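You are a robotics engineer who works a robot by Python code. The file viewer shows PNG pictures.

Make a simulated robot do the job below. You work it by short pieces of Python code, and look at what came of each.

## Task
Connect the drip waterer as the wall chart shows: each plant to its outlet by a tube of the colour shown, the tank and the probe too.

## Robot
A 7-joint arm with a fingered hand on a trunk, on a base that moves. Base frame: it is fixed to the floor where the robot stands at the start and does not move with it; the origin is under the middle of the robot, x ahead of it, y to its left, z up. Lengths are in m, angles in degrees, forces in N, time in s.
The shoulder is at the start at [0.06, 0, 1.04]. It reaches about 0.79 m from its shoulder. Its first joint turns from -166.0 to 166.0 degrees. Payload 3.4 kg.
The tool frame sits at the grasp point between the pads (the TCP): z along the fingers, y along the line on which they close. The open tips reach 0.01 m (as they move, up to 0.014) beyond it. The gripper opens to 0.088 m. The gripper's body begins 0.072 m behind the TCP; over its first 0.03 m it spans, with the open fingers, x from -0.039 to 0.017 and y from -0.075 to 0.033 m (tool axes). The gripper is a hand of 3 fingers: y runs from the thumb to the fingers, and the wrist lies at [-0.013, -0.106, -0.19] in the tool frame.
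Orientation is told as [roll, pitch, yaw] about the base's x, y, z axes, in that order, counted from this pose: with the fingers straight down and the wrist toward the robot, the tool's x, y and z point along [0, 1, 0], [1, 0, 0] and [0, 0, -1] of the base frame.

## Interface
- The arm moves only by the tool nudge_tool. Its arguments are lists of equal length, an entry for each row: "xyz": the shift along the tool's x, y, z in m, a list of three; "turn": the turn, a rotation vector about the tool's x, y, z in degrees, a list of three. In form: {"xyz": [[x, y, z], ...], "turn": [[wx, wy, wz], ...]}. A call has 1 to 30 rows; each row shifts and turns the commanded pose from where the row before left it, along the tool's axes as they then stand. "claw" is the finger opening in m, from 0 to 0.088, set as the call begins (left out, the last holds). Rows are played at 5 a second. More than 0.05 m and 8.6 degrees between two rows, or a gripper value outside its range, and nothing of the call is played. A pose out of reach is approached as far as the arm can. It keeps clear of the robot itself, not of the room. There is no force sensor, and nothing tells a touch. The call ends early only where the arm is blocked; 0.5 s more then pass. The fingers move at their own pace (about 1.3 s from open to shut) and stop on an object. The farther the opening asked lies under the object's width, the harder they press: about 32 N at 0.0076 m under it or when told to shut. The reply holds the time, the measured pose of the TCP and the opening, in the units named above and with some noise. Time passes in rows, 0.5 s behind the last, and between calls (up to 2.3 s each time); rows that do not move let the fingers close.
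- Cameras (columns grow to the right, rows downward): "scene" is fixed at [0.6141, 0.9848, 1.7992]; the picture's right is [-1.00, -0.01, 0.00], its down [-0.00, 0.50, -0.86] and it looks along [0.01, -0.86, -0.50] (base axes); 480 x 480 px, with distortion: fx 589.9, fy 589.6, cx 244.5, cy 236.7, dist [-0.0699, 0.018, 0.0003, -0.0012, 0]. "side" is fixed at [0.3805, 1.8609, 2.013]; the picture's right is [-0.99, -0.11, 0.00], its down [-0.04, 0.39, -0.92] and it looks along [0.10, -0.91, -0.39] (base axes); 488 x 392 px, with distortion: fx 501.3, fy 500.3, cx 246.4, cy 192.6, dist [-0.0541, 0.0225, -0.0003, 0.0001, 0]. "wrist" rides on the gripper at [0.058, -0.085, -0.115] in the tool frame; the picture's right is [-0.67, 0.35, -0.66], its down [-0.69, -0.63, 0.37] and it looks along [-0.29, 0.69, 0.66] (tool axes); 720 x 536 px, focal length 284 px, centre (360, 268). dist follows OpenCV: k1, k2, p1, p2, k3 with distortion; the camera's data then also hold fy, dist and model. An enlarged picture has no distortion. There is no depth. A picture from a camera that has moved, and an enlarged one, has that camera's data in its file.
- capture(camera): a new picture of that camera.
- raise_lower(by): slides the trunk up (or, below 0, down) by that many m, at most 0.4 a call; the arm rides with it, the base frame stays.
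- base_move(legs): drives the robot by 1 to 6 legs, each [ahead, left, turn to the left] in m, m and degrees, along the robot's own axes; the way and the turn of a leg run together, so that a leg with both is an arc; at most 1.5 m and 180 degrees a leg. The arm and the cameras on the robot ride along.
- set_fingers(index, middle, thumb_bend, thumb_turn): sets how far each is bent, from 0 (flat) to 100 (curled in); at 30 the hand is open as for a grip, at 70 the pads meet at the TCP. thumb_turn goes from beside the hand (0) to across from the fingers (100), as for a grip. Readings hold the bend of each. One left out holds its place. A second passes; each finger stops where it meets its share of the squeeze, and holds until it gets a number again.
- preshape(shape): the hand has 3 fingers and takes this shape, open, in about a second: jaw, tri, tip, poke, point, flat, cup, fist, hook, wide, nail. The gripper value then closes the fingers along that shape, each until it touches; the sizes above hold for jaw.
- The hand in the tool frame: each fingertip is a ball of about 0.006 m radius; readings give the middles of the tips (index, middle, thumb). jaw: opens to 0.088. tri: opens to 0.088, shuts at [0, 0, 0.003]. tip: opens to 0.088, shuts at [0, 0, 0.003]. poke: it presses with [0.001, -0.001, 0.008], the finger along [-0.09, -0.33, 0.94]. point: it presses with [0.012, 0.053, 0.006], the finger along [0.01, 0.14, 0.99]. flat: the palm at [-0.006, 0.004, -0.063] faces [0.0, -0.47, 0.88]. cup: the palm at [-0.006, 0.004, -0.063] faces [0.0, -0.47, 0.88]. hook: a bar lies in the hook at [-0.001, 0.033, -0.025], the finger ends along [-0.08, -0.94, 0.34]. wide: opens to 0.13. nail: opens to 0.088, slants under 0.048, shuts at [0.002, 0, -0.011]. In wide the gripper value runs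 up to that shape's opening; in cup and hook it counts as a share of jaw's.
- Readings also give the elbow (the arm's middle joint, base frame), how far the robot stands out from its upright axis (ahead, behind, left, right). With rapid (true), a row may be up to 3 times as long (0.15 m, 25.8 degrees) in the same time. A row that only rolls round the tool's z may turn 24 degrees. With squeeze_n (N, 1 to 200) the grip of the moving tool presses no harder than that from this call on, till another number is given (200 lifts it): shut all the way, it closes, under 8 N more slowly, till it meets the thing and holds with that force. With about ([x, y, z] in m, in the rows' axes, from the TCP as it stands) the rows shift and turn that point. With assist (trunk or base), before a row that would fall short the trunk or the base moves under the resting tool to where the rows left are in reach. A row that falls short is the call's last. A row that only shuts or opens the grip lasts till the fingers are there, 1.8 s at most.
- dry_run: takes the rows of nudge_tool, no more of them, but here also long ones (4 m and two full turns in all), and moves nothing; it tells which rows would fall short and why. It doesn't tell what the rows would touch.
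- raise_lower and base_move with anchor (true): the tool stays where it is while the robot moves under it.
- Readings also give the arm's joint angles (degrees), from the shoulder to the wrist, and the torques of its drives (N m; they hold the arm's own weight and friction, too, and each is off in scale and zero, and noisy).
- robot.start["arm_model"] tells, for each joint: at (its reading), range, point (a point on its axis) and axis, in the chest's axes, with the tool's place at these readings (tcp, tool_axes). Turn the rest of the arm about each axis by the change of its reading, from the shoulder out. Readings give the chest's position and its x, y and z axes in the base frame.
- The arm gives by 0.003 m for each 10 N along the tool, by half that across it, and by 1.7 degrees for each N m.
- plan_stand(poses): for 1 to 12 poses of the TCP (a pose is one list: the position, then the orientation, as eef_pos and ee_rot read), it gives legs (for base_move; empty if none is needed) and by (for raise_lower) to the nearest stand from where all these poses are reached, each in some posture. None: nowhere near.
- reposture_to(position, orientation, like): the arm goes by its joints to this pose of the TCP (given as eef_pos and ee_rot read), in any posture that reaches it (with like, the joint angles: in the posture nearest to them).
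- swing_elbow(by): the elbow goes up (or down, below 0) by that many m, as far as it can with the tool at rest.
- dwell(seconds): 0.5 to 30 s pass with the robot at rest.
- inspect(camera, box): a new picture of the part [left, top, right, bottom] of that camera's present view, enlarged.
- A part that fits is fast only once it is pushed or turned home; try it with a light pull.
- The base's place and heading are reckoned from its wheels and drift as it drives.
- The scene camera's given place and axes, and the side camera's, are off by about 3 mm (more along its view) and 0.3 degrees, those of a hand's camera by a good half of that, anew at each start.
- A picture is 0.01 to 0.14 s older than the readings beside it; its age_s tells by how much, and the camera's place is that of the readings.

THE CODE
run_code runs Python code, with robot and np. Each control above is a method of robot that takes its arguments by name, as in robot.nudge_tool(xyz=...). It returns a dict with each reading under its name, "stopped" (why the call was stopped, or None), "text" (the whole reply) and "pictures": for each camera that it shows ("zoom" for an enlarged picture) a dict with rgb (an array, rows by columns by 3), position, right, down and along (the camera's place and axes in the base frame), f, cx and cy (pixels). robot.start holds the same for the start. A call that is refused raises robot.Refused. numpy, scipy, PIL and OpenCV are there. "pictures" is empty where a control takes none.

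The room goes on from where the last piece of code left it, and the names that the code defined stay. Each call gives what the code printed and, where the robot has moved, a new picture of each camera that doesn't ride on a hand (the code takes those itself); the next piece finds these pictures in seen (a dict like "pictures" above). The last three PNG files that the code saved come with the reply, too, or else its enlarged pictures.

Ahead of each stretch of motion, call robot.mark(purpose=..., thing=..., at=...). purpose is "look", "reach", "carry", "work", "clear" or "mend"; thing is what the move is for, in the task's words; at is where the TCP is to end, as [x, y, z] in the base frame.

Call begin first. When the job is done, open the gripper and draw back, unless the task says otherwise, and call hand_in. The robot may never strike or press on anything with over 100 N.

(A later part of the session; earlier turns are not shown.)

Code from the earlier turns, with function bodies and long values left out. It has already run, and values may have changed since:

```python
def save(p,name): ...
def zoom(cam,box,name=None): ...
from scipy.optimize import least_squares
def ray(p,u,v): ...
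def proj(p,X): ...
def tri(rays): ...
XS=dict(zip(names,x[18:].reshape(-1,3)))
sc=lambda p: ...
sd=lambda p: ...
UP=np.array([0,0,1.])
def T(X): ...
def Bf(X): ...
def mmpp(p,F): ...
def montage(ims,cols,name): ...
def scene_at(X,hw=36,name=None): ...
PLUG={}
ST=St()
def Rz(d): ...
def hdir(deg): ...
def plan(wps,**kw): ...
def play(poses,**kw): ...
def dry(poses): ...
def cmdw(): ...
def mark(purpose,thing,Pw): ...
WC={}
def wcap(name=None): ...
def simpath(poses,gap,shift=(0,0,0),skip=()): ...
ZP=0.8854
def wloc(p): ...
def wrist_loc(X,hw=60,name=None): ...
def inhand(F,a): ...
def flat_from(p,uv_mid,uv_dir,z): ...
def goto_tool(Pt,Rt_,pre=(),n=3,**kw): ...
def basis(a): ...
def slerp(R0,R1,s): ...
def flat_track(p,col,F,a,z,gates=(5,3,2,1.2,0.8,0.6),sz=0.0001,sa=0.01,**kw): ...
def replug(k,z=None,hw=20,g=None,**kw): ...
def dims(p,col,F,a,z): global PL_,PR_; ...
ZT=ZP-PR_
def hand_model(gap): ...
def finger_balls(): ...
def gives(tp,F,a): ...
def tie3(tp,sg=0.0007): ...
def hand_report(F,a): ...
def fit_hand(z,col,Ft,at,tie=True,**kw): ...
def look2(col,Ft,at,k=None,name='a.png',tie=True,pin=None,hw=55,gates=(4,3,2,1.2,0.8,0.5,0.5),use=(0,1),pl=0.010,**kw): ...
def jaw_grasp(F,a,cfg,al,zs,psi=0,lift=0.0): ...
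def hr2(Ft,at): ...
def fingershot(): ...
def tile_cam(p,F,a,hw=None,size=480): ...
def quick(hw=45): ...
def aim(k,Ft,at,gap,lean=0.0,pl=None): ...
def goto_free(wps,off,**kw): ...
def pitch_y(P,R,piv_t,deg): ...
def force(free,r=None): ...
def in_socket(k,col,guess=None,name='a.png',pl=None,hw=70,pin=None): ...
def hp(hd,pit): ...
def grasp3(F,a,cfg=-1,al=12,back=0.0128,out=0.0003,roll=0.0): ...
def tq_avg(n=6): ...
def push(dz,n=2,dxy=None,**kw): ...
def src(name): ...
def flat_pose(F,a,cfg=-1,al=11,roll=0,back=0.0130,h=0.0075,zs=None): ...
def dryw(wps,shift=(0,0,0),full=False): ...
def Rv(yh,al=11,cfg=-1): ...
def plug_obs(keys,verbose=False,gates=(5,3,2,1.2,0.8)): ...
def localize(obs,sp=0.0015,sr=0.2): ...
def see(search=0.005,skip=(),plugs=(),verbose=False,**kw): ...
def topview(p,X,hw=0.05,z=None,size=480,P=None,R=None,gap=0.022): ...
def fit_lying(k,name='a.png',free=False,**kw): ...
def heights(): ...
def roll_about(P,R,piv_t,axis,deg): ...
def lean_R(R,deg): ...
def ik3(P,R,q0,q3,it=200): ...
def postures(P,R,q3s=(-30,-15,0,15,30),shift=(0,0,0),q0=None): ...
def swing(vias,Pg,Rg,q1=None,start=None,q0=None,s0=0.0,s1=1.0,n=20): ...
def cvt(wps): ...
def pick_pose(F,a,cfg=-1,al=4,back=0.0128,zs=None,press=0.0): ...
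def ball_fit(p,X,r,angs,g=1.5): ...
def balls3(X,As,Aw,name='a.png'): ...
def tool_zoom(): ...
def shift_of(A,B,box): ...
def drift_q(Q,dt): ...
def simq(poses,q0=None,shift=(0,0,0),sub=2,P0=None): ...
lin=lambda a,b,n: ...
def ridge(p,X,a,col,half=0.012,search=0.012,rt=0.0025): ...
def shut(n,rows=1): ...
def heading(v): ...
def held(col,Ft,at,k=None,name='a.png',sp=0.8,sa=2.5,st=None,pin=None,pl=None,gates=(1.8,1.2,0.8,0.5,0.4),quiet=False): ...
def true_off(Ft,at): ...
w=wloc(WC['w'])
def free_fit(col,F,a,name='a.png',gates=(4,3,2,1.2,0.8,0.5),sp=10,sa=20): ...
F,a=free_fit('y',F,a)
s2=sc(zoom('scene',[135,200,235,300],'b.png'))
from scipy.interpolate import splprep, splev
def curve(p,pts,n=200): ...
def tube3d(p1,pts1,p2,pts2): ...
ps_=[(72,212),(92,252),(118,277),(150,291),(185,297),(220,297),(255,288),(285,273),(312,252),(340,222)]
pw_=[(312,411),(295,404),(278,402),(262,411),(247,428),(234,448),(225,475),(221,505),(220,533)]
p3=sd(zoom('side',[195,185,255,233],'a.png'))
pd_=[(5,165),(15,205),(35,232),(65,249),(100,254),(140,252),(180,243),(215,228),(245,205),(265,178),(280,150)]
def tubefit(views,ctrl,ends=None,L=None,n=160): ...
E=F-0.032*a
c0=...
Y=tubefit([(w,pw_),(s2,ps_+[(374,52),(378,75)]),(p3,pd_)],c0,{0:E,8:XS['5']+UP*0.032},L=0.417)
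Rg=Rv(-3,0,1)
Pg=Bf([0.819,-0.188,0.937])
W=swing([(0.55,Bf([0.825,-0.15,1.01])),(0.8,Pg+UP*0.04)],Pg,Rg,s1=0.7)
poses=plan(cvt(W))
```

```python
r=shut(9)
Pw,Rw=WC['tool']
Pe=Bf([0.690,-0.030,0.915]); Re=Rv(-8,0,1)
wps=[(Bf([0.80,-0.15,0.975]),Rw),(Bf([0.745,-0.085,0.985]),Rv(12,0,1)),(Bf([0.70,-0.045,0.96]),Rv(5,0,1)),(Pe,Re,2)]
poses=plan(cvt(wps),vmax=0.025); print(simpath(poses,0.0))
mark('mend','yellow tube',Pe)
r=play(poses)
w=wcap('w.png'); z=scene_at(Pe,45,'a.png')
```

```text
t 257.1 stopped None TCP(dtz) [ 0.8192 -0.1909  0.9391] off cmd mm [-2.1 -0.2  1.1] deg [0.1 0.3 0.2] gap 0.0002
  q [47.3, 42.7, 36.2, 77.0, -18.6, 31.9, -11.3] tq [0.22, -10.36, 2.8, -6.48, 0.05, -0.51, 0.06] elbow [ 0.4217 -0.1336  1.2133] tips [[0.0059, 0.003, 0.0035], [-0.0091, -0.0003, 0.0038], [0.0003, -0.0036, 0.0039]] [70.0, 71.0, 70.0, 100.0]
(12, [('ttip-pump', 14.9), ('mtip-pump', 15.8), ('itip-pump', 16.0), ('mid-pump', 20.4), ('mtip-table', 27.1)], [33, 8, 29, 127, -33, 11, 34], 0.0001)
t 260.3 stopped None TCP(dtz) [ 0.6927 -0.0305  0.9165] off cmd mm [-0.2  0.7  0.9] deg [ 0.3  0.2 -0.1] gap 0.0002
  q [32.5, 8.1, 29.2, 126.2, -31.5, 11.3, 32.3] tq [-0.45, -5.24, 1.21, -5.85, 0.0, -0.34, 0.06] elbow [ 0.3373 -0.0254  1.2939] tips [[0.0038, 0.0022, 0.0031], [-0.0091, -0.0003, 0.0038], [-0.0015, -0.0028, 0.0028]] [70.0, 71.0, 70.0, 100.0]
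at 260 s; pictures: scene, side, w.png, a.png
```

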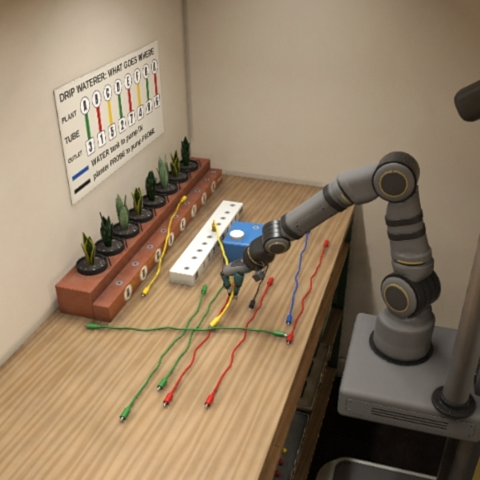

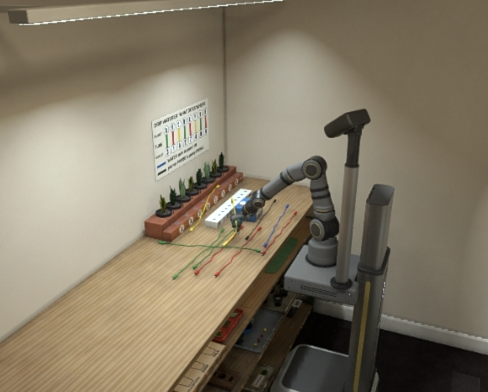

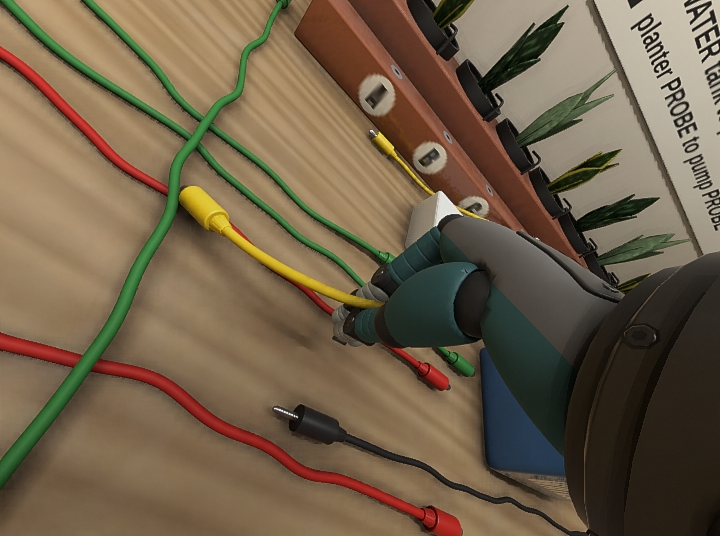

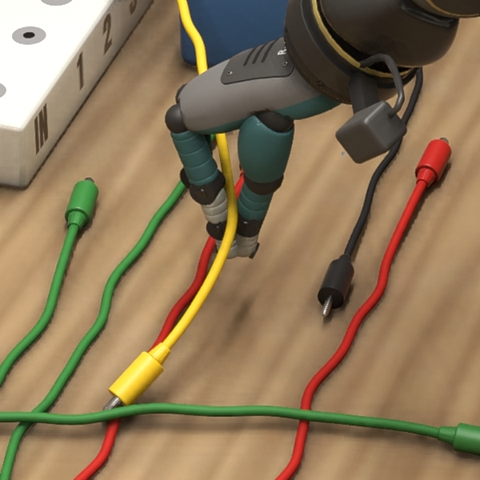

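```python
Pw,Rw=see()
Pe=Bf([0.678,-0.062,0.897]); Re=Rv(0,0,1)
r=goto_tool(Pe,Re,pre=[(Bf([0.68,-0.058,0.915]),Re,2)],n=1.5)
Pc,Rc=cmdw()
r=play(plan([(Pc,Rc,2),(Pc+UP*0.03,Rc,2)]),claw=0.022)
w=wcap('w.png'); z=scene_at(Bf([0.69,0.0,0.89]),35,'a.png')
```

```text
loc ['A', 'B', 'C'] cost 0.6 tool-reading mm [-2.   0.8 -0.5] tool-cmd [-2.2  1.5  0.4] sd [0.73 0.67 0.85] rot [-0.01 -0.04  0.01]
t 262.0 stopped None TCP(dtz) [ 0.6793 -0.0635  0.8957] off cmd mm [-0.9  0.  -0.9] deg [ 0.1 -0.1  0.1] gap 0.0002
  q [59.7, 13.5, 48.8, 128.6, -11.4, 5.9, -4.6] tq [0.04, -5.36, 1.2, -5.36, -0.08, -0.59, 0.11] elbow [ 0.3368 -0.0577  1.2878] tips [[0.0038, 0.0022, 0.0031], [-0.0091, -0.0007, 0.0036], [-0.0015, -0.0028, 0.0028]] [70.0, 71.0, 70.0, 100.0]
t 264.6 stopped None TCP(dtz) [ 0.6808 -0.0634  0.9254] off cmd mm [ 0.5  0.1 -1.2] deg [-0.  -0.   0.1] gap 0.0229
  q [74.3, 10.2, 63.7, 127.1, -4.2, 11.6, -10.7] tq [0.49, -3.9, 1.48, -6.58, 0.06, -0.42, 0.0] elbow [ 0.3178 -0.0544  1.2946] tips [[0.0051, 0.0173, 0.003], [-0.0092, 0.0175, 0.0029], [-0.0001, -0.0176, 0.0014]] [60.0, 60.0, 60.0, 100.0]
at 265 s; pictures: scene, side, w.png, a.png
```

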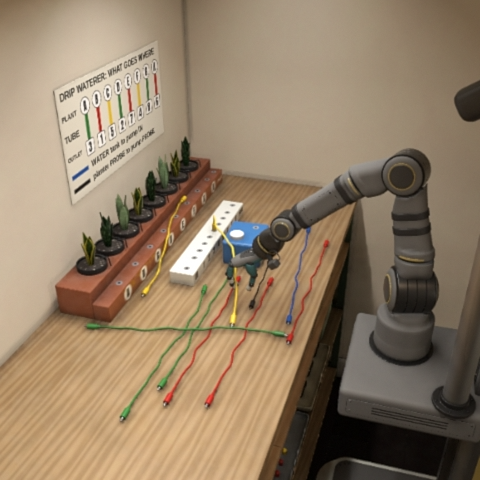

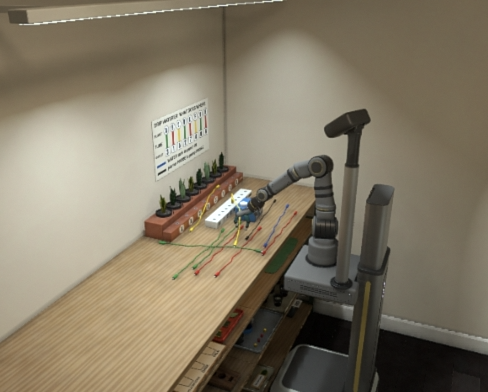

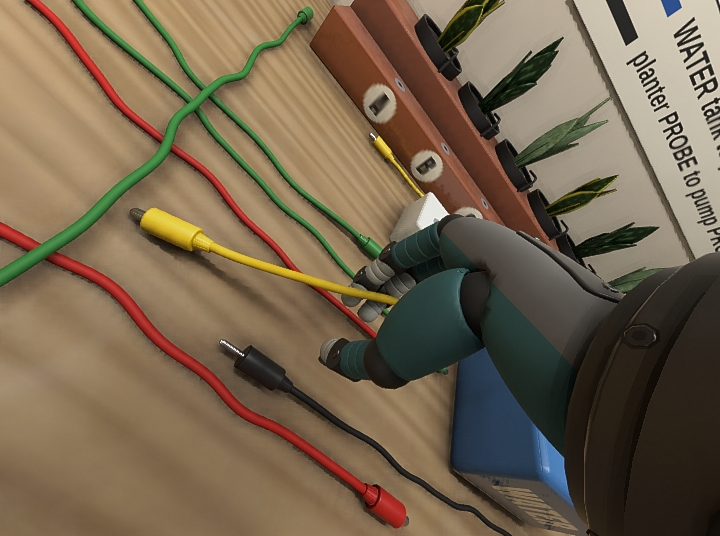

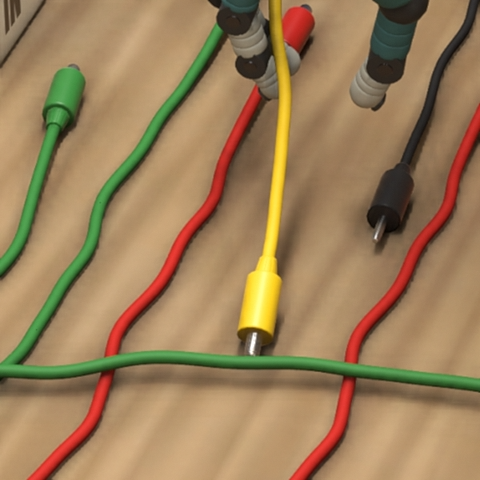

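```python
Pw,Rw=see(plugs=('ka','r2b','g1b'),verbose=True); w=wloc(WC['w'])
Fa=tri([ray(z,257,330),ray(w,147,220)]); Ea=tri([ray(z,268,260),ray(w,211,247)])
F=Fa[0]; a=F-Ea[0]; a/=np.linalg.norm(a)
F,a=free_fit('y',F,a)
X=tube3d(w,[(250,262),(290,274),(330,286),(370,296),(395,301)],z,[(268,260),(275,200),(281,140),(285,90),(279,45),(275,0)])
print([T(Pw+Rw@np.array(t)) for t in ST.last['fingertips']])
```

```text
ka 0.152 [106] 55.6 [-1.2 -4.5 -0. ] 6.6 False
r2b 0.171 [152] 8.4 [-1.  -3.4 -0. ] 1.1 True
g1b 0.259 [108] 2.3 [-0.7 -1.8  0. ] 7.4 False
loc ['A', 'B', 'C', 'pr2b'] cost 1.3 tool-reading mm [-2.5  1.3 -0.3] tool-cmd [-2.   1.4 -1.5] sd [0.4  0.62 0.61] rot [-0.05 -0.06  0.06]
F [0.6701 0.0449 0.8854] heading 98.1 pitch -20.9 [174, 142] 27.4 [0.04 0.05 0.07 0.44 0.37]
(250, 262) [ 0.6777 -0.0033  0.9052] 0.0
(290, 274) [ 0.6813 -0.0216  0.9163] 0.1
(330, 286) [ 0.685  -0.04    0.9273] 0.1
(370, 296) [ 0.6931 -0.06    0.9351] 0.0
(395, 301) [ 0.699  -0.0729  0.9407] 0.1
[array([ 0.6956, -0.0569,  0.9223]), array([ 0.6958, -0.0712,  0.9225]), array([ 0.6607, -0.0622,  0.9236])]
at 265 s; pictures: a.png
```

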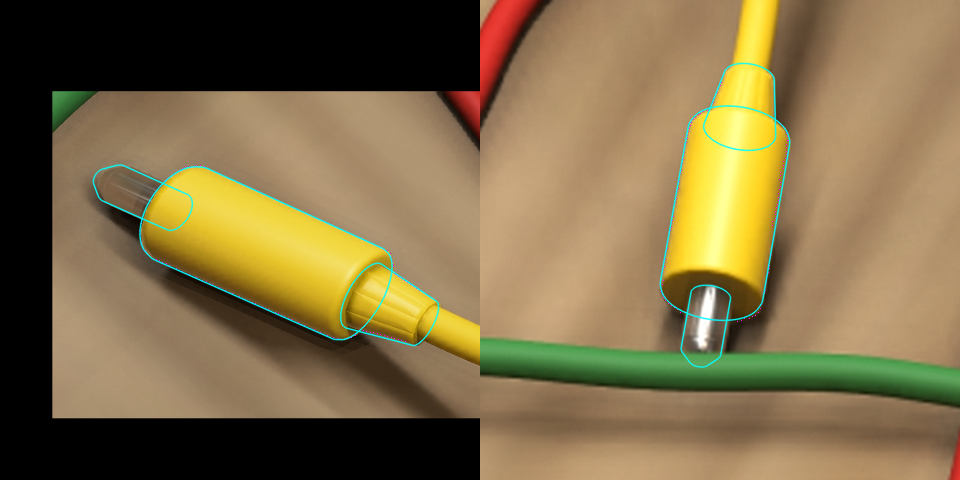

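```python
Pw,Rw=WC['tool']
Ff=F*[1,1,0]+UP*ZP; af=hdir(98)
Pg,Rg=pick_pose(Ff,af,-1,3,back=0.0124)
qs=postures(Pg+UP*0.03,Rg,q3s=(0,15,30,45,60)); 
for q in qs[:8]: print(np.round(q))
```

```text
[  27.   59.   60.   69.  -34.  110. -159.]
[  20.   52.   45.   69.  -24.  106. -165.]
[  27.   59.   60.   69.  146. -110.   21.]
[  20.   52.   45.   69.  156. -106.   15.]
[  12.   48.   30.   69.  -15.  104. -172.]
at 265 s; pictures: none, as the robot has not moved
```

```python
W=swing([(0.12,Pw+UP*0.035),(0.4,Bf([0.67,0.0,0.965])),(0.8,Pg+UP*0.045)],Pg+UP*0.03,Rg,q1=[23,55,52,69,-28,108,-162],s0=0.1,s1=0.97)
poses=plan(cvt([(Pw,Rw,1.5)]+W)); print(simpath(poses,0.05),dry(poses))
Q=simq(poses); print(np.round(Q[::6]).astype(int))
```

```text
(30, [('mtip-table', 33.5), ('mid-table', 40.0), ('mid-pump', 87.3), ('mtip-pump', 95.5), ('palm-table', 102.2)], [30, 67, 72, 68, -43, 115, -153], 0.0002) every row is in reach
[[  76   10   65  127   -4   12  -11]
 [  77   10   66  127   -3   12  -12]
 [  88   11   80  120   -1   26  -27]
 [  79   18   77  115  -10   36  -38]
 [  71   25   77  110  -17   46  -50]
 [  63   33   76  105  -23   57  -64]
 [  57   40   75   99  -28   67  -79]
 [  51   47   75   93  -32   78  -96]
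 [  44   53   74   87  -35   89 -113]
 [  38   60   74   79  -39  101 -131]
 [  31   66   72   69  -43  114 -151]]
at 265 s; pictures: scene, side
```

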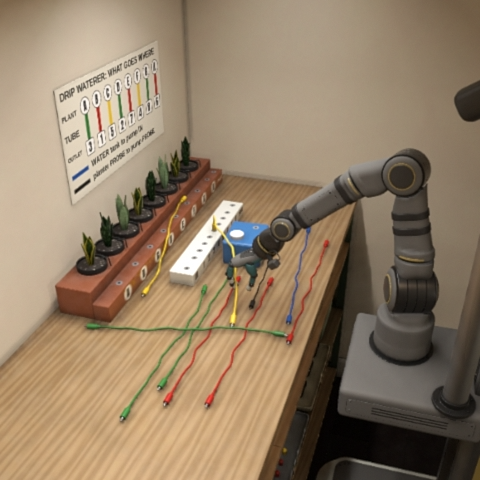

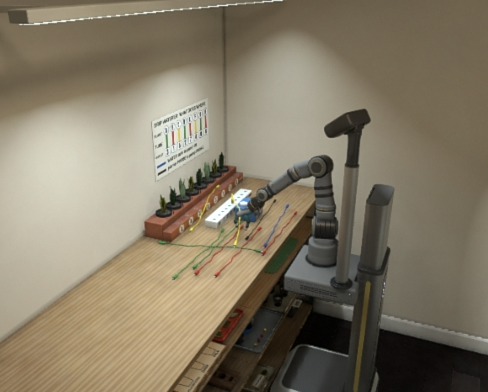

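```python
mark('mend','yellow tube, free plug',Pg)
r=play(poses,claw=0.045)
Pw,Rw=see(plugs=('ka','r2b','r1b','g2b','g3a','r3a'),verbose=True); w=wloc(WC['w']); save(w,'w.png'); z=scene_at(Bf([0.68,0.03,0.89]),25,'a.png')
```

```text
t 271.8 stopped None TCP(dtz) [0.6723 0.0288 0.9211] off cmd mm [-1.8 -0.2 -0.4] deg [0.1 0.3 0.1] gap 0.0438
  q [29.5, 66.4, 71.1, 67.9, -42.6, 115.0, -153.8] tq [0.08, -10.16, 4.2, -3.43, 0.05, 0.73, 0.02] elbow [ 0.4994 -0.0936  1.1333] tips [[0.0048, 0.0283, 0.0028], [-0.0095, 0.0286, 0.0022], [-0.0002, -0.0287, 0.0016]] [50.0, 50.0, 51.0, 100.0]
ka 0.179 [100] 39.5 [4.4 0.2 0. ] 5.7 False
r2b 0.168 [143] 9.9 [ 2.3 -0.1  0. ] 0.8 True
g3a 0.269 [1] 0.0 [0.  0.9 0. ] 0.3 False
r3a 0.292 [0] 0.0 [0. 0. 0.] 0.1 False
loc ['pr2b'] cost 1.2 tool-reading mm [-0.6  3.8 -0.1] tool-cmd [-2.4  3.6 -0.5] sd [1.16 0.77 1.05] rot [ 0.03  0.01 -0.11]
at 272 s; pictures: scene, side, w.png, a.png
```

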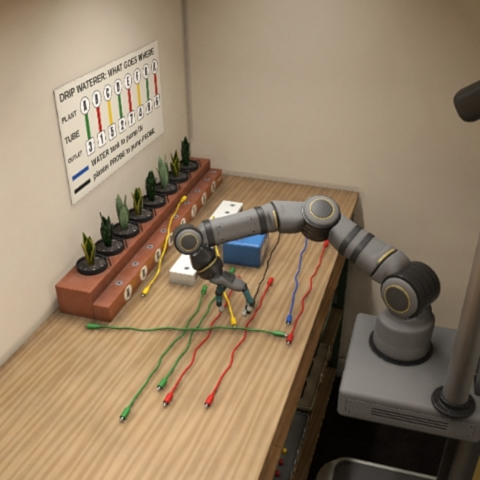

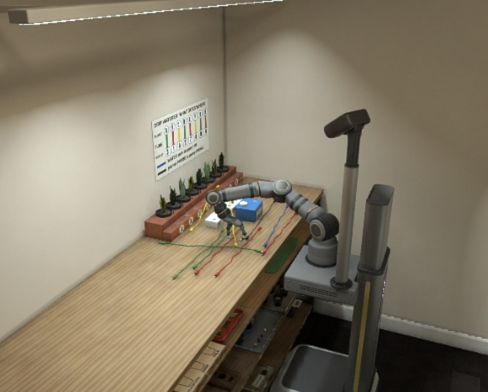

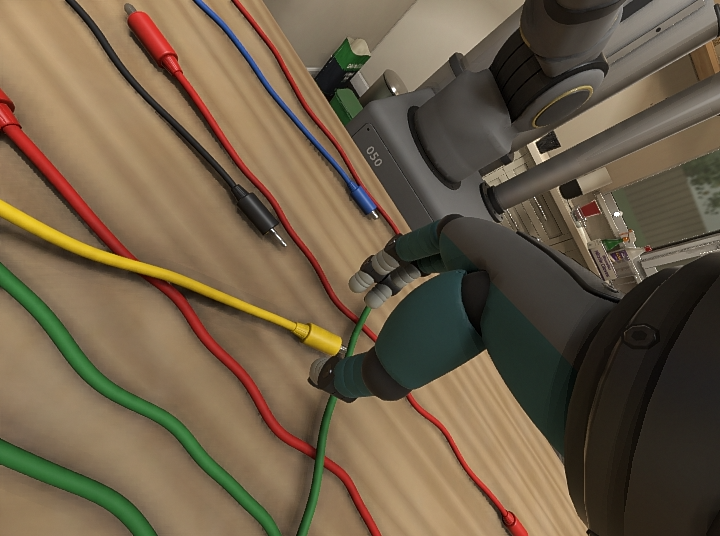

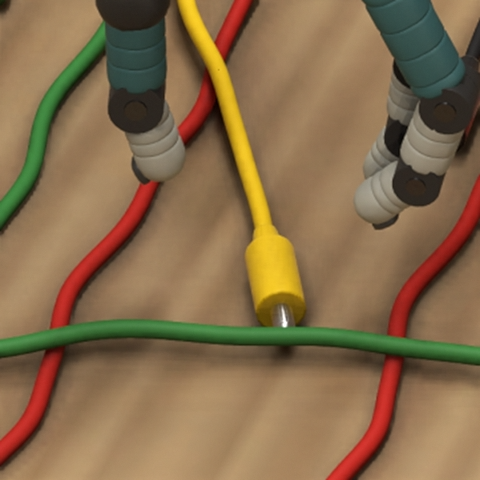

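```python
PLUG['y1a']=flat_from(z,(275,277),(284,322),ZP); im=replug('y1a')
print(sorted(PLUG)); 
for k in ('ka','r2b','ba'): replug(k)
Pw,Rw=see(plugs=('y1a','r2b','ba'),verbose=True)
F,a=free_fit('y',*PLUG['y1a'],name='b.png',sp=1,sa=5,gates=(2,1.2,0.8,0.5))
c=Bf([0.69,0.01,ZP]); montage([topview(scene_at(c,35),c,hw=0.07),topview(wloc(WC['w']),c,hw=0.07)],2,'a.png')
```

```text
y1a [0.6636 0.0484 0.8854] yaw 115.0 pitch -0.0 [116] 6.4
['ba', 'bb', 'g1a', 'g1b', 'g2a', 'g2b', 'g3a', 'g3b', 'ka', 'kb', 'r1a', 'r1b', 'r2a', 'r2b', 'r3a', 'r3b', 'y1a', 'y1b', 'y2a', 'y2b']
ka [ 0.6454 -0.0426  0.8854] yaw 103.3 pitch -0.1 [57] 11.2
r2b [ 0.627  -0.1703  0.8854] yaw -90.6 pitch -0.2 [92] 4.2
ba [0.54   0.0003 0.8855] yaw 95.4 pitch 0.4 [113] 10.3
y1a 0.181 [117] 8.1 [2.5 1.7 0.1] 1.4 True
r2b 0.168 [147] 10.3 [ 2.5 -0.1  0. ] 0.9 True
ba 0.263 [167] 47.7 [ 1.1  0.7 -0. ] 2.8 True
loc ['py1a', 'pr2b', 'pba'] cost 2.3 tool-reading mm [-1.5  2.9 -1. ] tool-cmd [-3.3  2.7 -1.4] sd [0.42 0.41 0.52] rot [ 0.02 -0.03 -0.15]
F [0.6636 0.0487 0.8853] heading 115.0 pitch 0.5 [145, 113] 20.7 [0.04 0.07 0.08 0.57 0.15]
at 272 s; pictures: b.png, a.png
```

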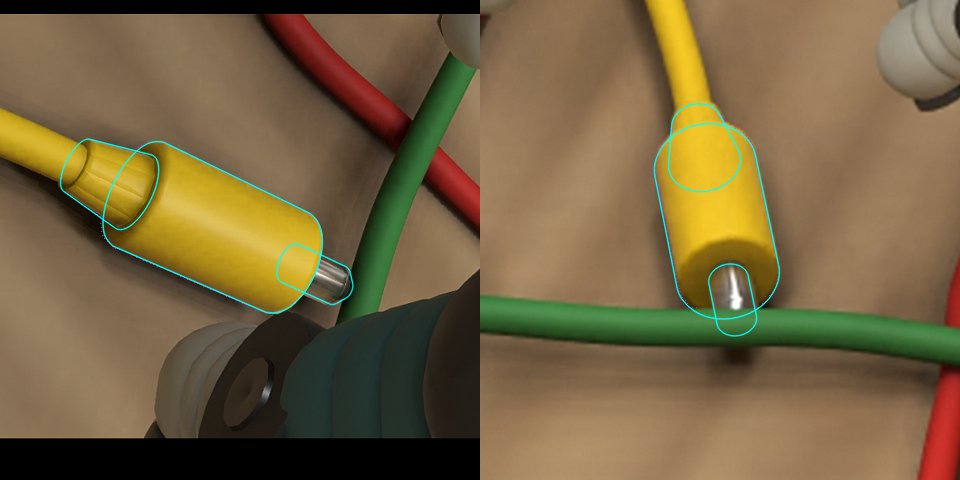

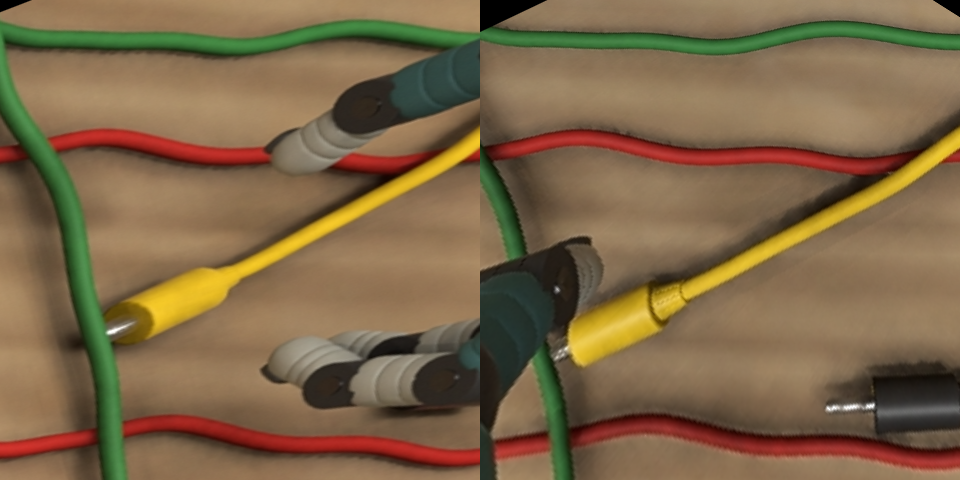

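```python
F,a=PLUG['y1a']; a_=hdir(111); Pg,Rg=pick_pose(F-0.012*a+0.012*a_,a_,-1,3,back=0.0122)
poses=plan(cvt([(Pg+UP*0.014,Rg,2),(Pg-UP*0.0012,Rg,2)])); print(simpath(poses,0.022),dry(poses))
free_t=np.array(ST.last['joint torques'])
mark('reach','yellow tube, free plug',Pg)
r=play(poses,claw=0.022); print('force',force(free_t))
Pw,Rw=see(plugs=('y1a','r2b','ba')); hand_report(*inhand(F,a))
AS_m=[np.arange(150,260,6),np.arange(40,220,6),np.arange(-20,110,6)]; AW=[np.arange(30,230,6),np.arange(40,200,6),np.arange(170,270,6)]
B3=balls3(F-0.012*a,AS_m,AW,'b.png'); print('behind',np.round((F-B3)@a*1000,1))
```

```text
(6, [('mtip-table', 2.0), ('mid-table', 7.3), ('palm-table', 70.9), ('flange-table', 100.6), ('cam-pump', 121.2)], [28, 68, 70, 72, -50, 113, -163], 0.0001) every row is in reach
t 273.5 stopped None TCP(dtz) [0.6718 0.0342 0.8903] off cmd mm [-1.   1.7  0.1] deg [ 0.2  0.3 -0.1] gap 0.0217
  q [27.5, 68.0, 69.3, 71.6, -49.2, 113.1, -163.6] tq [0.06, -9.73, 4.13, -2.89, 0.11, 0.49, 0.04] elbow [ 0.5055 -0.0887  1.125 ] tips [[0.0055, 0.0152, 0.0029], [-0.0091, 0.0166, 0.0047], [-0.0002, -0.0177, 0.0024]] [62.0, 60.0, 60.0, 100.0]
force [ 0.7 -0.4  1.1]
loc ['py1a', 'pba'] cost 0.8 tool-reading mm [-2.1  1.3 -0.5] tool-cmd [-3.1  2.9 -0.4] sd [0.76 0.48 0.75] rot [ 0.01 -0.07 -0.05]
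in hand F [-0.0139  0.0012  0.0051] a [-0.996   0.0732  0.0506] alpha 2.9 behind [18.5  3.7 15.2] outward [1.2 0.1 2. ] give [2.9 3.2 4.7] sd [0.22 0.1  0.1  1.05 1.19] [135]
0 r 5.89 5.71 height 7.0 tool [ 5.4 14.7  3.4] miss [0.43 0.43]
1 r 5.89 5.79 height 7.3 tool [-8.4 17.1  3.8] miss [0.3 0.3]
2 r 6.51 6.63 height 8.0 tool [  0.3 -16.6   3.1] miss [0.09 0.09]
behind [18.4  4.5 15.6]
at 274 s; pictures: scene, side, b.png
```

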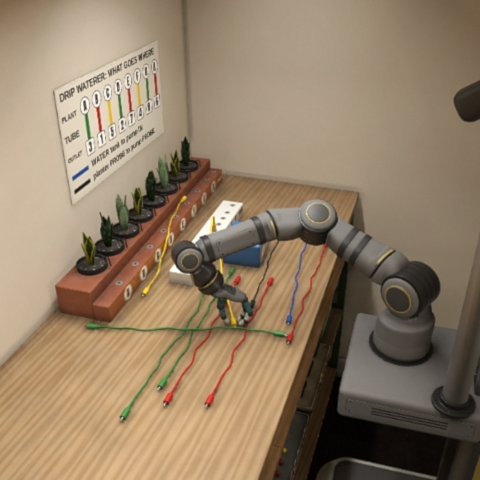

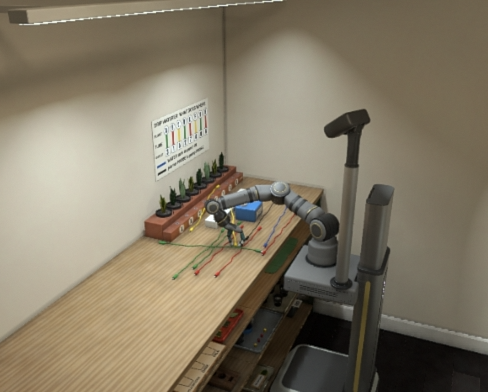

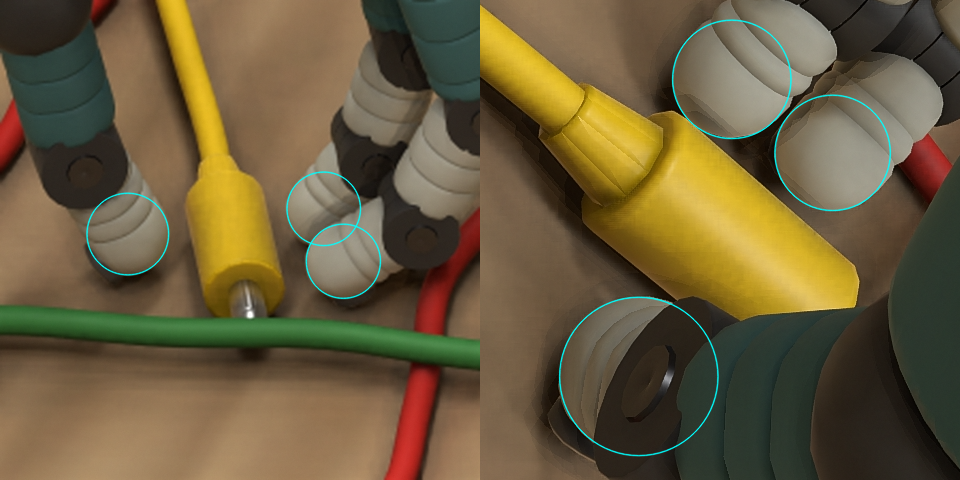

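```python
Xr=Bf([0.714,0.012,ZP]); Xr,ar=ridge(wrist_loc(Xr,110) if False else sc(zoom('scene',[200,290,240,330])),Xr,hdir(90),'r')
Pc,Rc=cmdw()
r=play(plan([(Pc+UP*0.0005-a*0.0006,Rc,0.5)])[-1:],claw=0.0,squeeze_n=12)
r=shut(12)
t0=tool_zoom()
Pw,Rw=see(plugs=('ba',))
Ft,at=held('y',np.array([-0.0145,0.0,0.0051]),np.array([-0.998,0.01,0.052]),st=1.5,sa=2.5,sp=1.0); true_off(Ft,at)
```

```text
ridge [0.7146 0.012  0.8814] heading 91.3 width 5.4 dev [-0.4  0.2  0.5  0.1 -0.4]
t 274.8 stopped None TCP(dtz) [0.6716 0.0344 0.8908] off cmd mm [-1.4  2.4  0.1] deg [ 0.2  0.2 -0.1] gap 0.0066
  q [27.5, 68.0, 69.3, 71.4, -49.3, 113.2, -163.8] tq [0.38, -9.46, 4.06, -2.77, -0.06, 0.46, 0.01] elbow [ 0.5055 -0.0887  1.125 ] tips [[0.0052, 0.0081, 0.0027], [-0.0093, 0.0094, 0.0048], [-0.0002, -0.011, 0.0027]] [67.0, 67.0, 66.0, 100.0]
t 275.1 stopped None TCP(dtz) [0.6717 0.0343 0.8907] off cmd mm [-1.4  2.3 -0. ] deg [ 0.2  0.2 -0.1] gap 0.0067
  q [27.5, 68.0, 69.3, 71.4, -49.3, 113.1, -163.8] tq [0.46, -10.01, 3.97, -2.42, -0.01, 0.55, 0.09] elbow [ 0.5055 -0.0887  1.125 ] tips [[0.0036, 0.0093, 0.0029], [-0.0093, 0.0094, 0.0048], [-0.0009, -0.0108, 0.001]] [67.0, 67.0, 66.0, 100.0]
loc ['pba'] cost 0.0 tool-reading mm [-0.1  1.1 -0. ] tool-cmd [-1.5  3.4 -0. ] sd [1.33 0.63 0.84] rot [ 0.   -0.01 -0.01]
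in hand F [-0.0145 -0.0009  0.0059] a [-0.9981  0.0027  0.0612] alpha 3.5 behind [18.2  5.2 13.9] outward [1.9 0.8 4.1] give [-2.1 -2.1 -2.6] sd [0.44 0.23 0.56 2.16 0.54] [62, 42]
  cost 1.0 scene shift mm [-1.7 -0.2 -0.1] tool-cmd [-3.2  3.2 -0.2]
  F [0.6655 0.0494 0.8854] heading 111.2 pitch -0.4
  nominal tips: behind [20.3  5.5 15.2] outward [1.2 2.1 2. ]
at 275 s; pictures: scene, side, a.png
```

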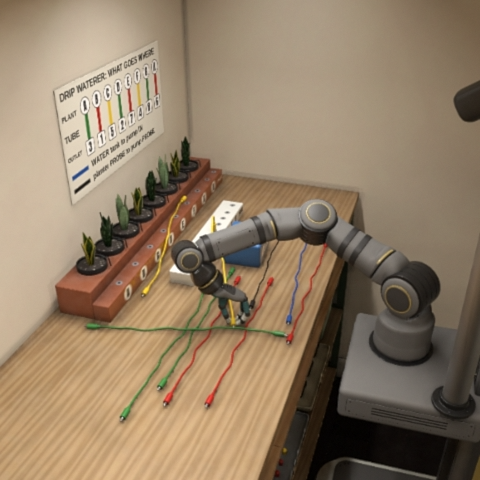

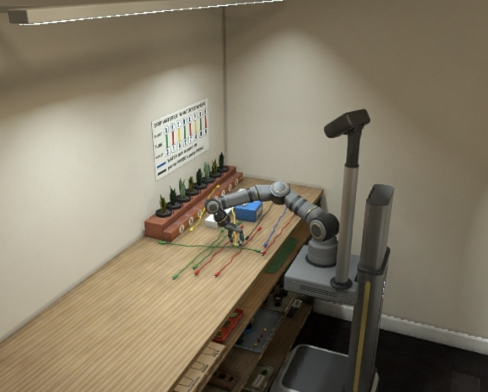

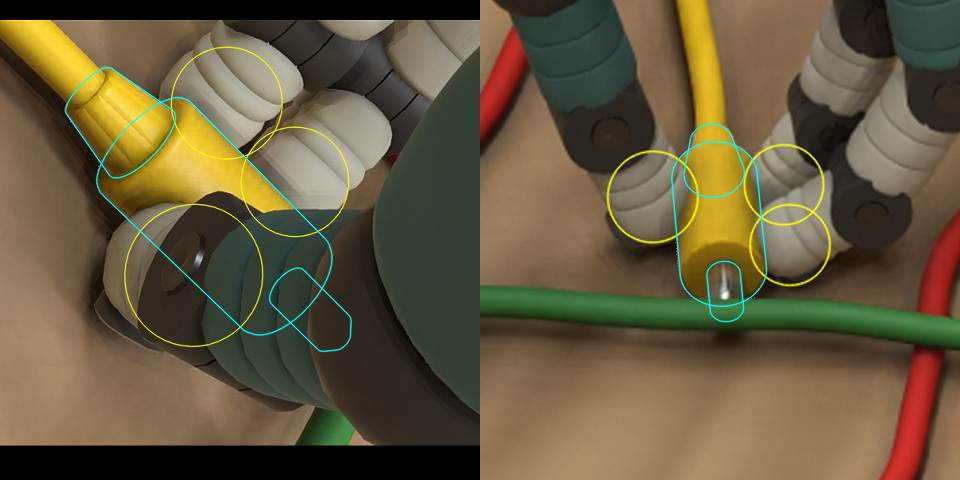

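```python
Pw,Rw=WC['tool']; aw=Rw@at
Rr_=Rz(heading(ar)-heading(aw))@Rw; Mr=Xr*[1,1,0]+UP*(ZT+0.0045+0.0065); Pr=Mr+ar*0.012-Rr_@Ft
poses=plan(cvt([(Pw-aw*0.013+UP*0.003,Rw,1),(Pw-aw*0.022+UP*0.012,slerp(Rw,Rr_,0.3),1),(Pr+UP*0.007,Rr_,1.5),(Pr+UP*0.0025,Rr_,1)]),vmax=0.02,wmax=5); print(simpath(poses,0.008),dry(poses))
mark('mend','yellow tube plug, to seat it deeper in the fingers',Pr)
r=play(poses)
Pw,Rw=see(plugs=('ba','r2b'))
Ft,at=held('y',Ft,at,st=1.5,sa=2,sp=0.8); true_off(Ft,at)
Pw,Rw=WC['tool']; M=Pw+Rw@(Ft-0.012*at); print('centre - target',np.round(T(M-Mr)*1000,1))
```

```text
(8, [('mtip-table', 3.7), ('mid-table', 8.5), ('palm-table', 72.6), ('cam-pump', 85.1), ('flange-table', 102.4)], [20, 69, 56, 48, -38, 115, -162], 0.0033) every row is in reach
t 277.0 stopped None TCP(dtz) [0.7165 0.0074 0.8981] off cmd mm [-0.3  1.4  0.4] deg [-0.1  0.2  0.1] gap 0.0062
  q [19.2, 68.8, 54.9, 47.4, -37.3, 115.1, -162.2] tq [0.21, -11.51, 2.89, -4.18, 0.03, 0.6, 0.03] elbow [ 0.5121 -0.0597  1.113 ] tips [[0.005, 0.0085, 0.0026], [-0.0093, 0.0094, 0.0048], [0.0, -0.0109, 0.0028]] [67.0, 67.0, 66.0, 100.0]
loc ['pba', 'pr2b'] cost 1.8 tool-reading mm [-1.8  1.6 -0.2] tool-cmd [-2.1  3.   0.2] sd [0.68 0.56 0.66] rot [ 0.02  0.03 -0.04]
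in hand F [-0.0141 -0.001   0.0063] a [-0.9982  0.003   0.0604] alpha 3.5 behind [19.3  4.9 14.3] outward [2.5 1.2 2.6] give [-2.6 -2.  -3.1] sd [0.33 0.31 0.51 1.74 0.81] [53, 50]
  cost 0.5 scene shift mm [-0.4  0.2 -0.3] tool-cmd [-2.5  3.2 -0.1]
  F [0.7151 0.0237 0.8921] heading 91.4 pitch -0.6
  nominal tips: behind [20.   5.1 14.8] outward [1.5 2.4 2.4]
centre - target [ 0.9 -0.3  2.3]
at 277 s; pictures: scene, side, a.png
```

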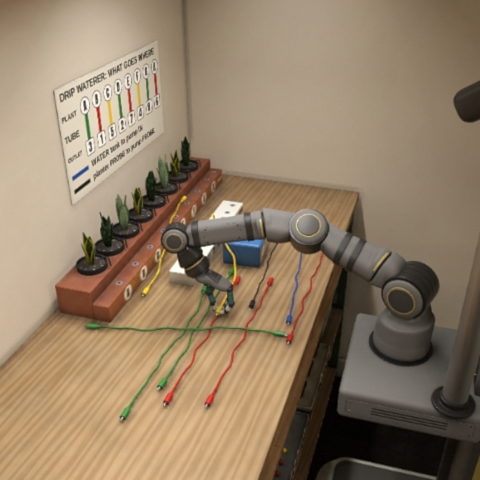

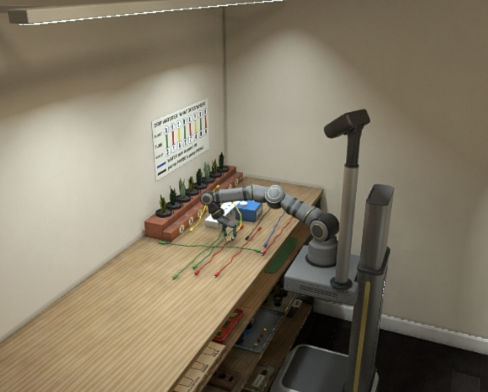

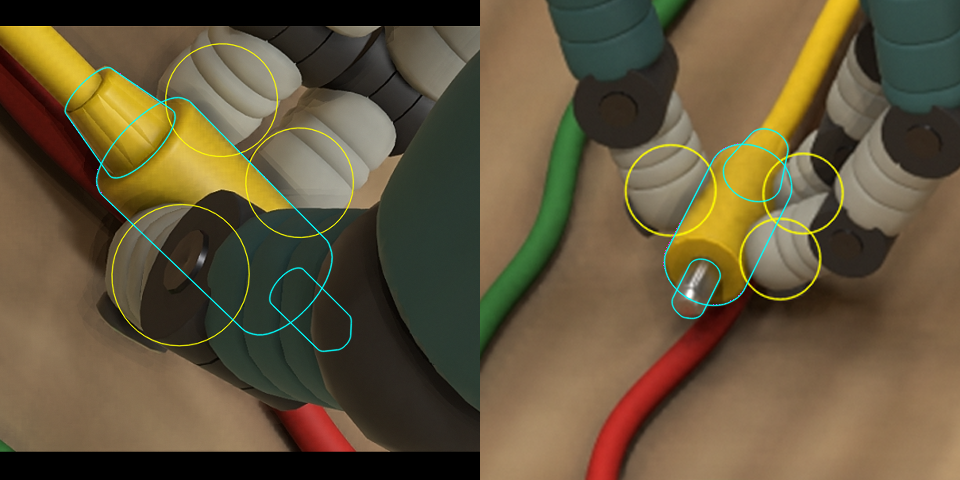

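```python
import time
for n in ['see','held','true_off','hand_report','play','plan','cvt','goto_tool','shut','Rv','R_for','P_for','aim','push']:
    try: src(n)
    except Exception as e: print(n,e)
```

```text
at 277 s; pictures: none, as the robot has not moved
```

```python
r1=robot.capture(camera='scene'); r2=robot.capture(camera='wrist')
from PIL import Image
Image.fromarray(r1['pictures']['scene']['rgb']).resize((960,960),Image.LANCZOS).save('s.png')
Image.fromarray(r2['pictures']['wrist']['rgb']).save('w.png')
print(r2['text'][:1500])
```

```text
taken
at 277 s; pictures: s.png, w.png
```

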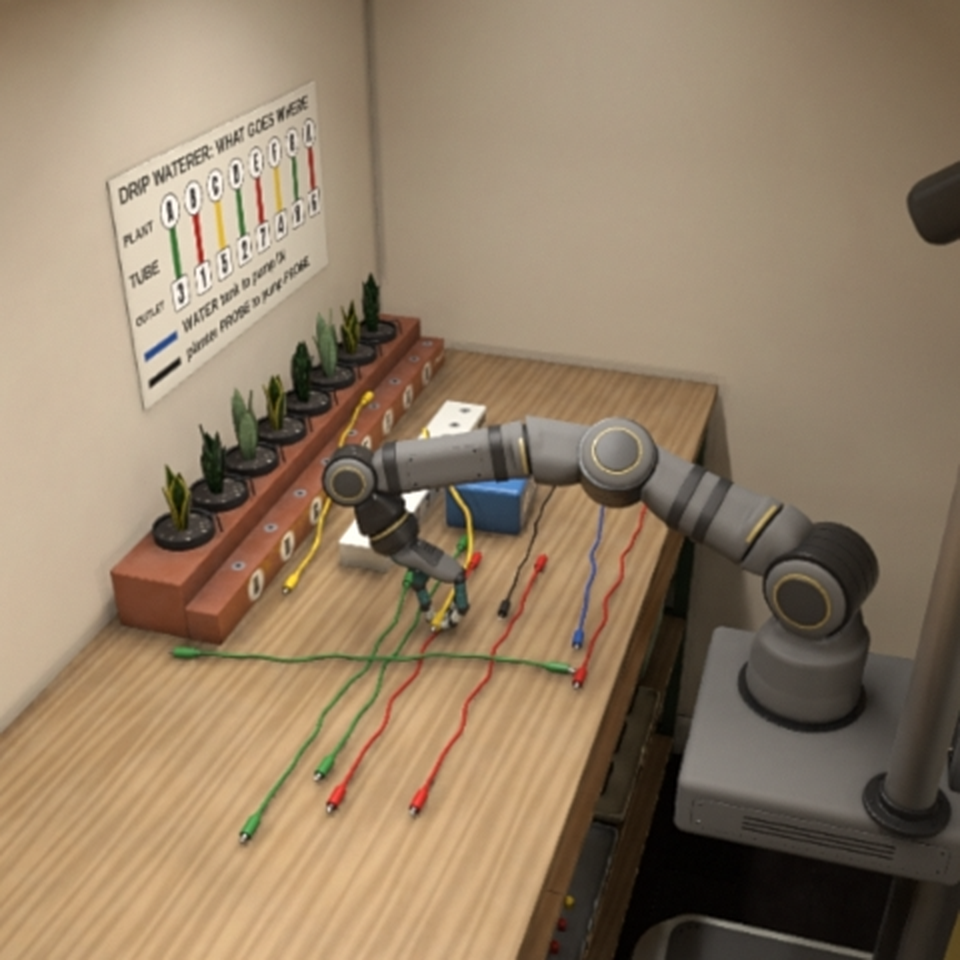

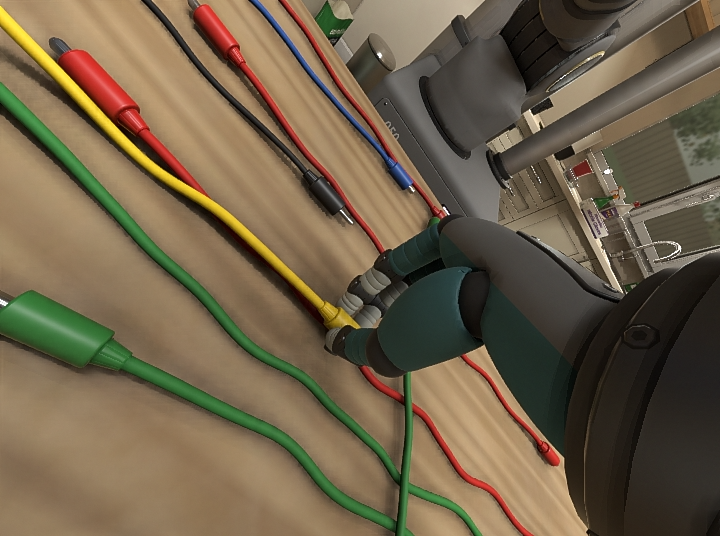

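```python
for n in ['see','held','true_off','hand_report','play','plan','cvt','goto_tool','shut','Rv','R_for','P_for','aim','push']:
    try: print(src(n))
    except Exception as e: print(n,e)
```

```text
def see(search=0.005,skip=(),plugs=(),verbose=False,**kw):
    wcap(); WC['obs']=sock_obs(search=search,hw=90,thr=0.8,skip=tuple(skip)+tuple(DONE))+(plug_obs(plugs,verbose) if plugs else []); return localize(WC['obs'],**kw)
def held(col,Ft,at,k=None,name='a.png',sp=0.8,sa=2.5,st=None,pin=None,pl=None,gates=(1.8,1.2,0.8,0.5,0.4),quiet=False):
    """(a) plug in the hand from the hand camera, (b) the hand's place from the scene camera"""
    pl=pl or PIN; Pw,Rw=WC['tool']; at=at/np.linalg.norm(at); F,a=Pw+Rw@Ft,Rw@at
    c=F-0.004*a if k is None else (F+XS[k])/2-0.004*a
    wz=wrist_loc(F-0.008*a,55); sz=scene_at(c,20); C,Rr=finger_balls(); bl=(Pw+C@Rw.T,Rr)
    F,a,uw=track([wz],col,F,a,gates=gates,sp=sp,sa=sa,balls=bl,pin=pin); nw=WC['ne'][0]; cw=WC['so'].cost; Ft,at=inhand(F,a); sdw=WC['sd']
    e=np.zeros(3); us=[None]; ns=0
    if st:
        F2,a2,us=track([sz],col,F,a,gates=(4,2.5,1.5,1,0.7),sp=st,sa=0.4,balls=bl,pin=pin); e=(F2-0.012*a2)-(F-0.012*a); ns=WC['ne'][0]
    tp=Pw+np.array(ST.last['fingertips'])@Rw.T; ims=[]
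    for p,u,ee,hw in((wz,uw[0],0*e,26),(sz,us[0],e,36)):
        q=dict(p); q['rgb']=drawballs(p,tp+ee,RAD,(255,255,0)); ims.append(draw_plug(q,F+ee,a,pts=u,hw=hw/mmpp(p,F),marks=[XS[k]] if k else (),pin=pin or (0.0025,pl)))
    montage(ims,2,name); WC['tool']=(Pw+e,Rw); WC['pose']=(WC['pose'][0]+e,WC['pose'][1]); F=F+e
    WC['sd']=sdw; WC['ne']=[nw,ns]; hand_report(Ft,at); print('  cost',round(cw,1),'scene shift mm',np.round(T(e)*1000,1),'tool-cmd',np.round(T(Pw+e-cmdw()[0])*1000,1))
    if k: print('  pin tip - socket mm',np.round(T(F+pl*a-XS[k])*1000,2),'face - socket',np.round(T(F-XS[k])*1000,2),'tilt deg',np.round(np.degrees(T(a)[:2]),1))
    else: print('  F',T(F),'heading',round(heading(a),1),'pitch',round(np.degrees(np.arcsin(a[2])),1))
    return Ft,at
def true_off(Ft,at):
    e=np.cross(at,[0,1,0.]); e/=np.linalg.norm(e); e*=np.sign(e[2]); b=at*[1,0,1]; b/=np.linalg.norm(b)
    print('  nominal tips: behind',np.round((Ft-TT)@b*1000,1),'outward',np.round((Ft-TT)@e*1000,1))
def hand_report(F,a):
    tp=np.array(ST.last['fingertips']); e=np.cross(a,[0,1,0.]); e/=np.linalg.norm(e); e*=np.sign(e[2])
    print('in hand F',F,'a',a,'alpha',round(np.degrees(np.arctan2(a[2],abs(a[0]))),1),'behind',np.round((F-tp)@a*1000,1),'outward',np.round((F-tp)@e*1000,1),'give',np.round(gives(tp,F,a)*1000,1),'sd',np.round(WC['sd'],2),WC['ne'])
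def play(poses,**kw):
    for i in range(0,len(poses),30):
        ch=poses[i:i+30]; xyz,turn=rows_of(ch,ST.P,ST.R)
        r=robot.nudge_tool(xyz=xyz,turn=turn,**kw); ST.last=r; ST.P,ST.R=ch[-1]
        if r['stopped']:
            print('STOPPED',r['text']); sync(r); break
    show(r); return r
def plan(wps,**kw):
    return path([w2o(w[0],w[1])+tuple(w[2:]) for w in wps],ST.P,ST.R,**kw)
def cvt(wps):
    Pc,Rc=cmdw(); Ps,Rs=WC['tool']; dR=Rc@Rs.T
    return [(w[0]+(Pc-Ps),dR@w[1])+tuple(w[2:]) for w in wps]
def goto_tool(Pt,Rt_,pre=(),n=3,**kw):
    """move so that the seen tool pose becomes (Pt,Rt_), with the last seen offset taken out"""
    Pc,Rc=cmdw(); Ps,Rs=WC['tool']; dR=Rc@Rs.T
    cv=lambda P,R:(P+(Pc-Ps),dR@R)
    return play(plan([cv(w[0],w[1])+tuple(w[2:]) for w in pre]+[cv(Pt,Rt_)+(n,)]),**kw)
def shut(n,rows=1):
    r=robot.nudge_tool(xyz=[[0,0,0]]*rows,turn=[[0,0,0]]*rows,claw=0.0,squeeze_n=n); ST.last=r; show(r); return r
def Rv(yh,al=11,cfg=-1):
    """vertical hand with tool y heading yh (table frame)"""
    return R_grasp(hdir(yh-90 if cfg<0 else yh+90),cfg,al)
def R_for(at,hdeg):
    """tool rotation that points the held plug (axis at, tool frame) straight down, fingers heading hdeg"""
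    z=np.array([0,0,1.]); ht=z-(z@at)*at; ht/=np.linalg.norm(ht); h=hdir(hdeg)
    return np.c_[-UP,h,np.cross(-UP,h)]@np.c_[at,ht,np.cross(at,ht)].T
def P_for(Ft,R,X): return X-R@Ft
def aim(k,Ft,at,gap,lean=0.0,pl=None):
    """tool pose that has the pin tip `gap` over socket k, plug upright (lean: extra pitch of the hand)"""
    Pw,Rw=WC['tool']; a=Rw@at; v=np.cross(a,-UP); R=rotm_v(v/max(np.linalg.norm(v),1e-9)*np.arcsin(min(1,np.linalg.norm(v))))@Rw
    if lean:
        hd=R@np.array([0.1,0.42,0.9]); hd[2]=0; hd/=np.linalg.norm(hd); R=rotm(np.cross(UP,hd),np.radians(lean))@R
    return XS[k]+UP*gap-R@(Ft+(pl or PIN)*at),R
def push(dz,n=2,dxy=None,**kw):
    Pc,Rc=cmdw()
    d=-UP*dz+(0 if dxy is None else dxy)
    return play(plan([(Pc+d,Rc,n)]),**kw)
at 277 s; pictures: none, as the robot has not moved
```

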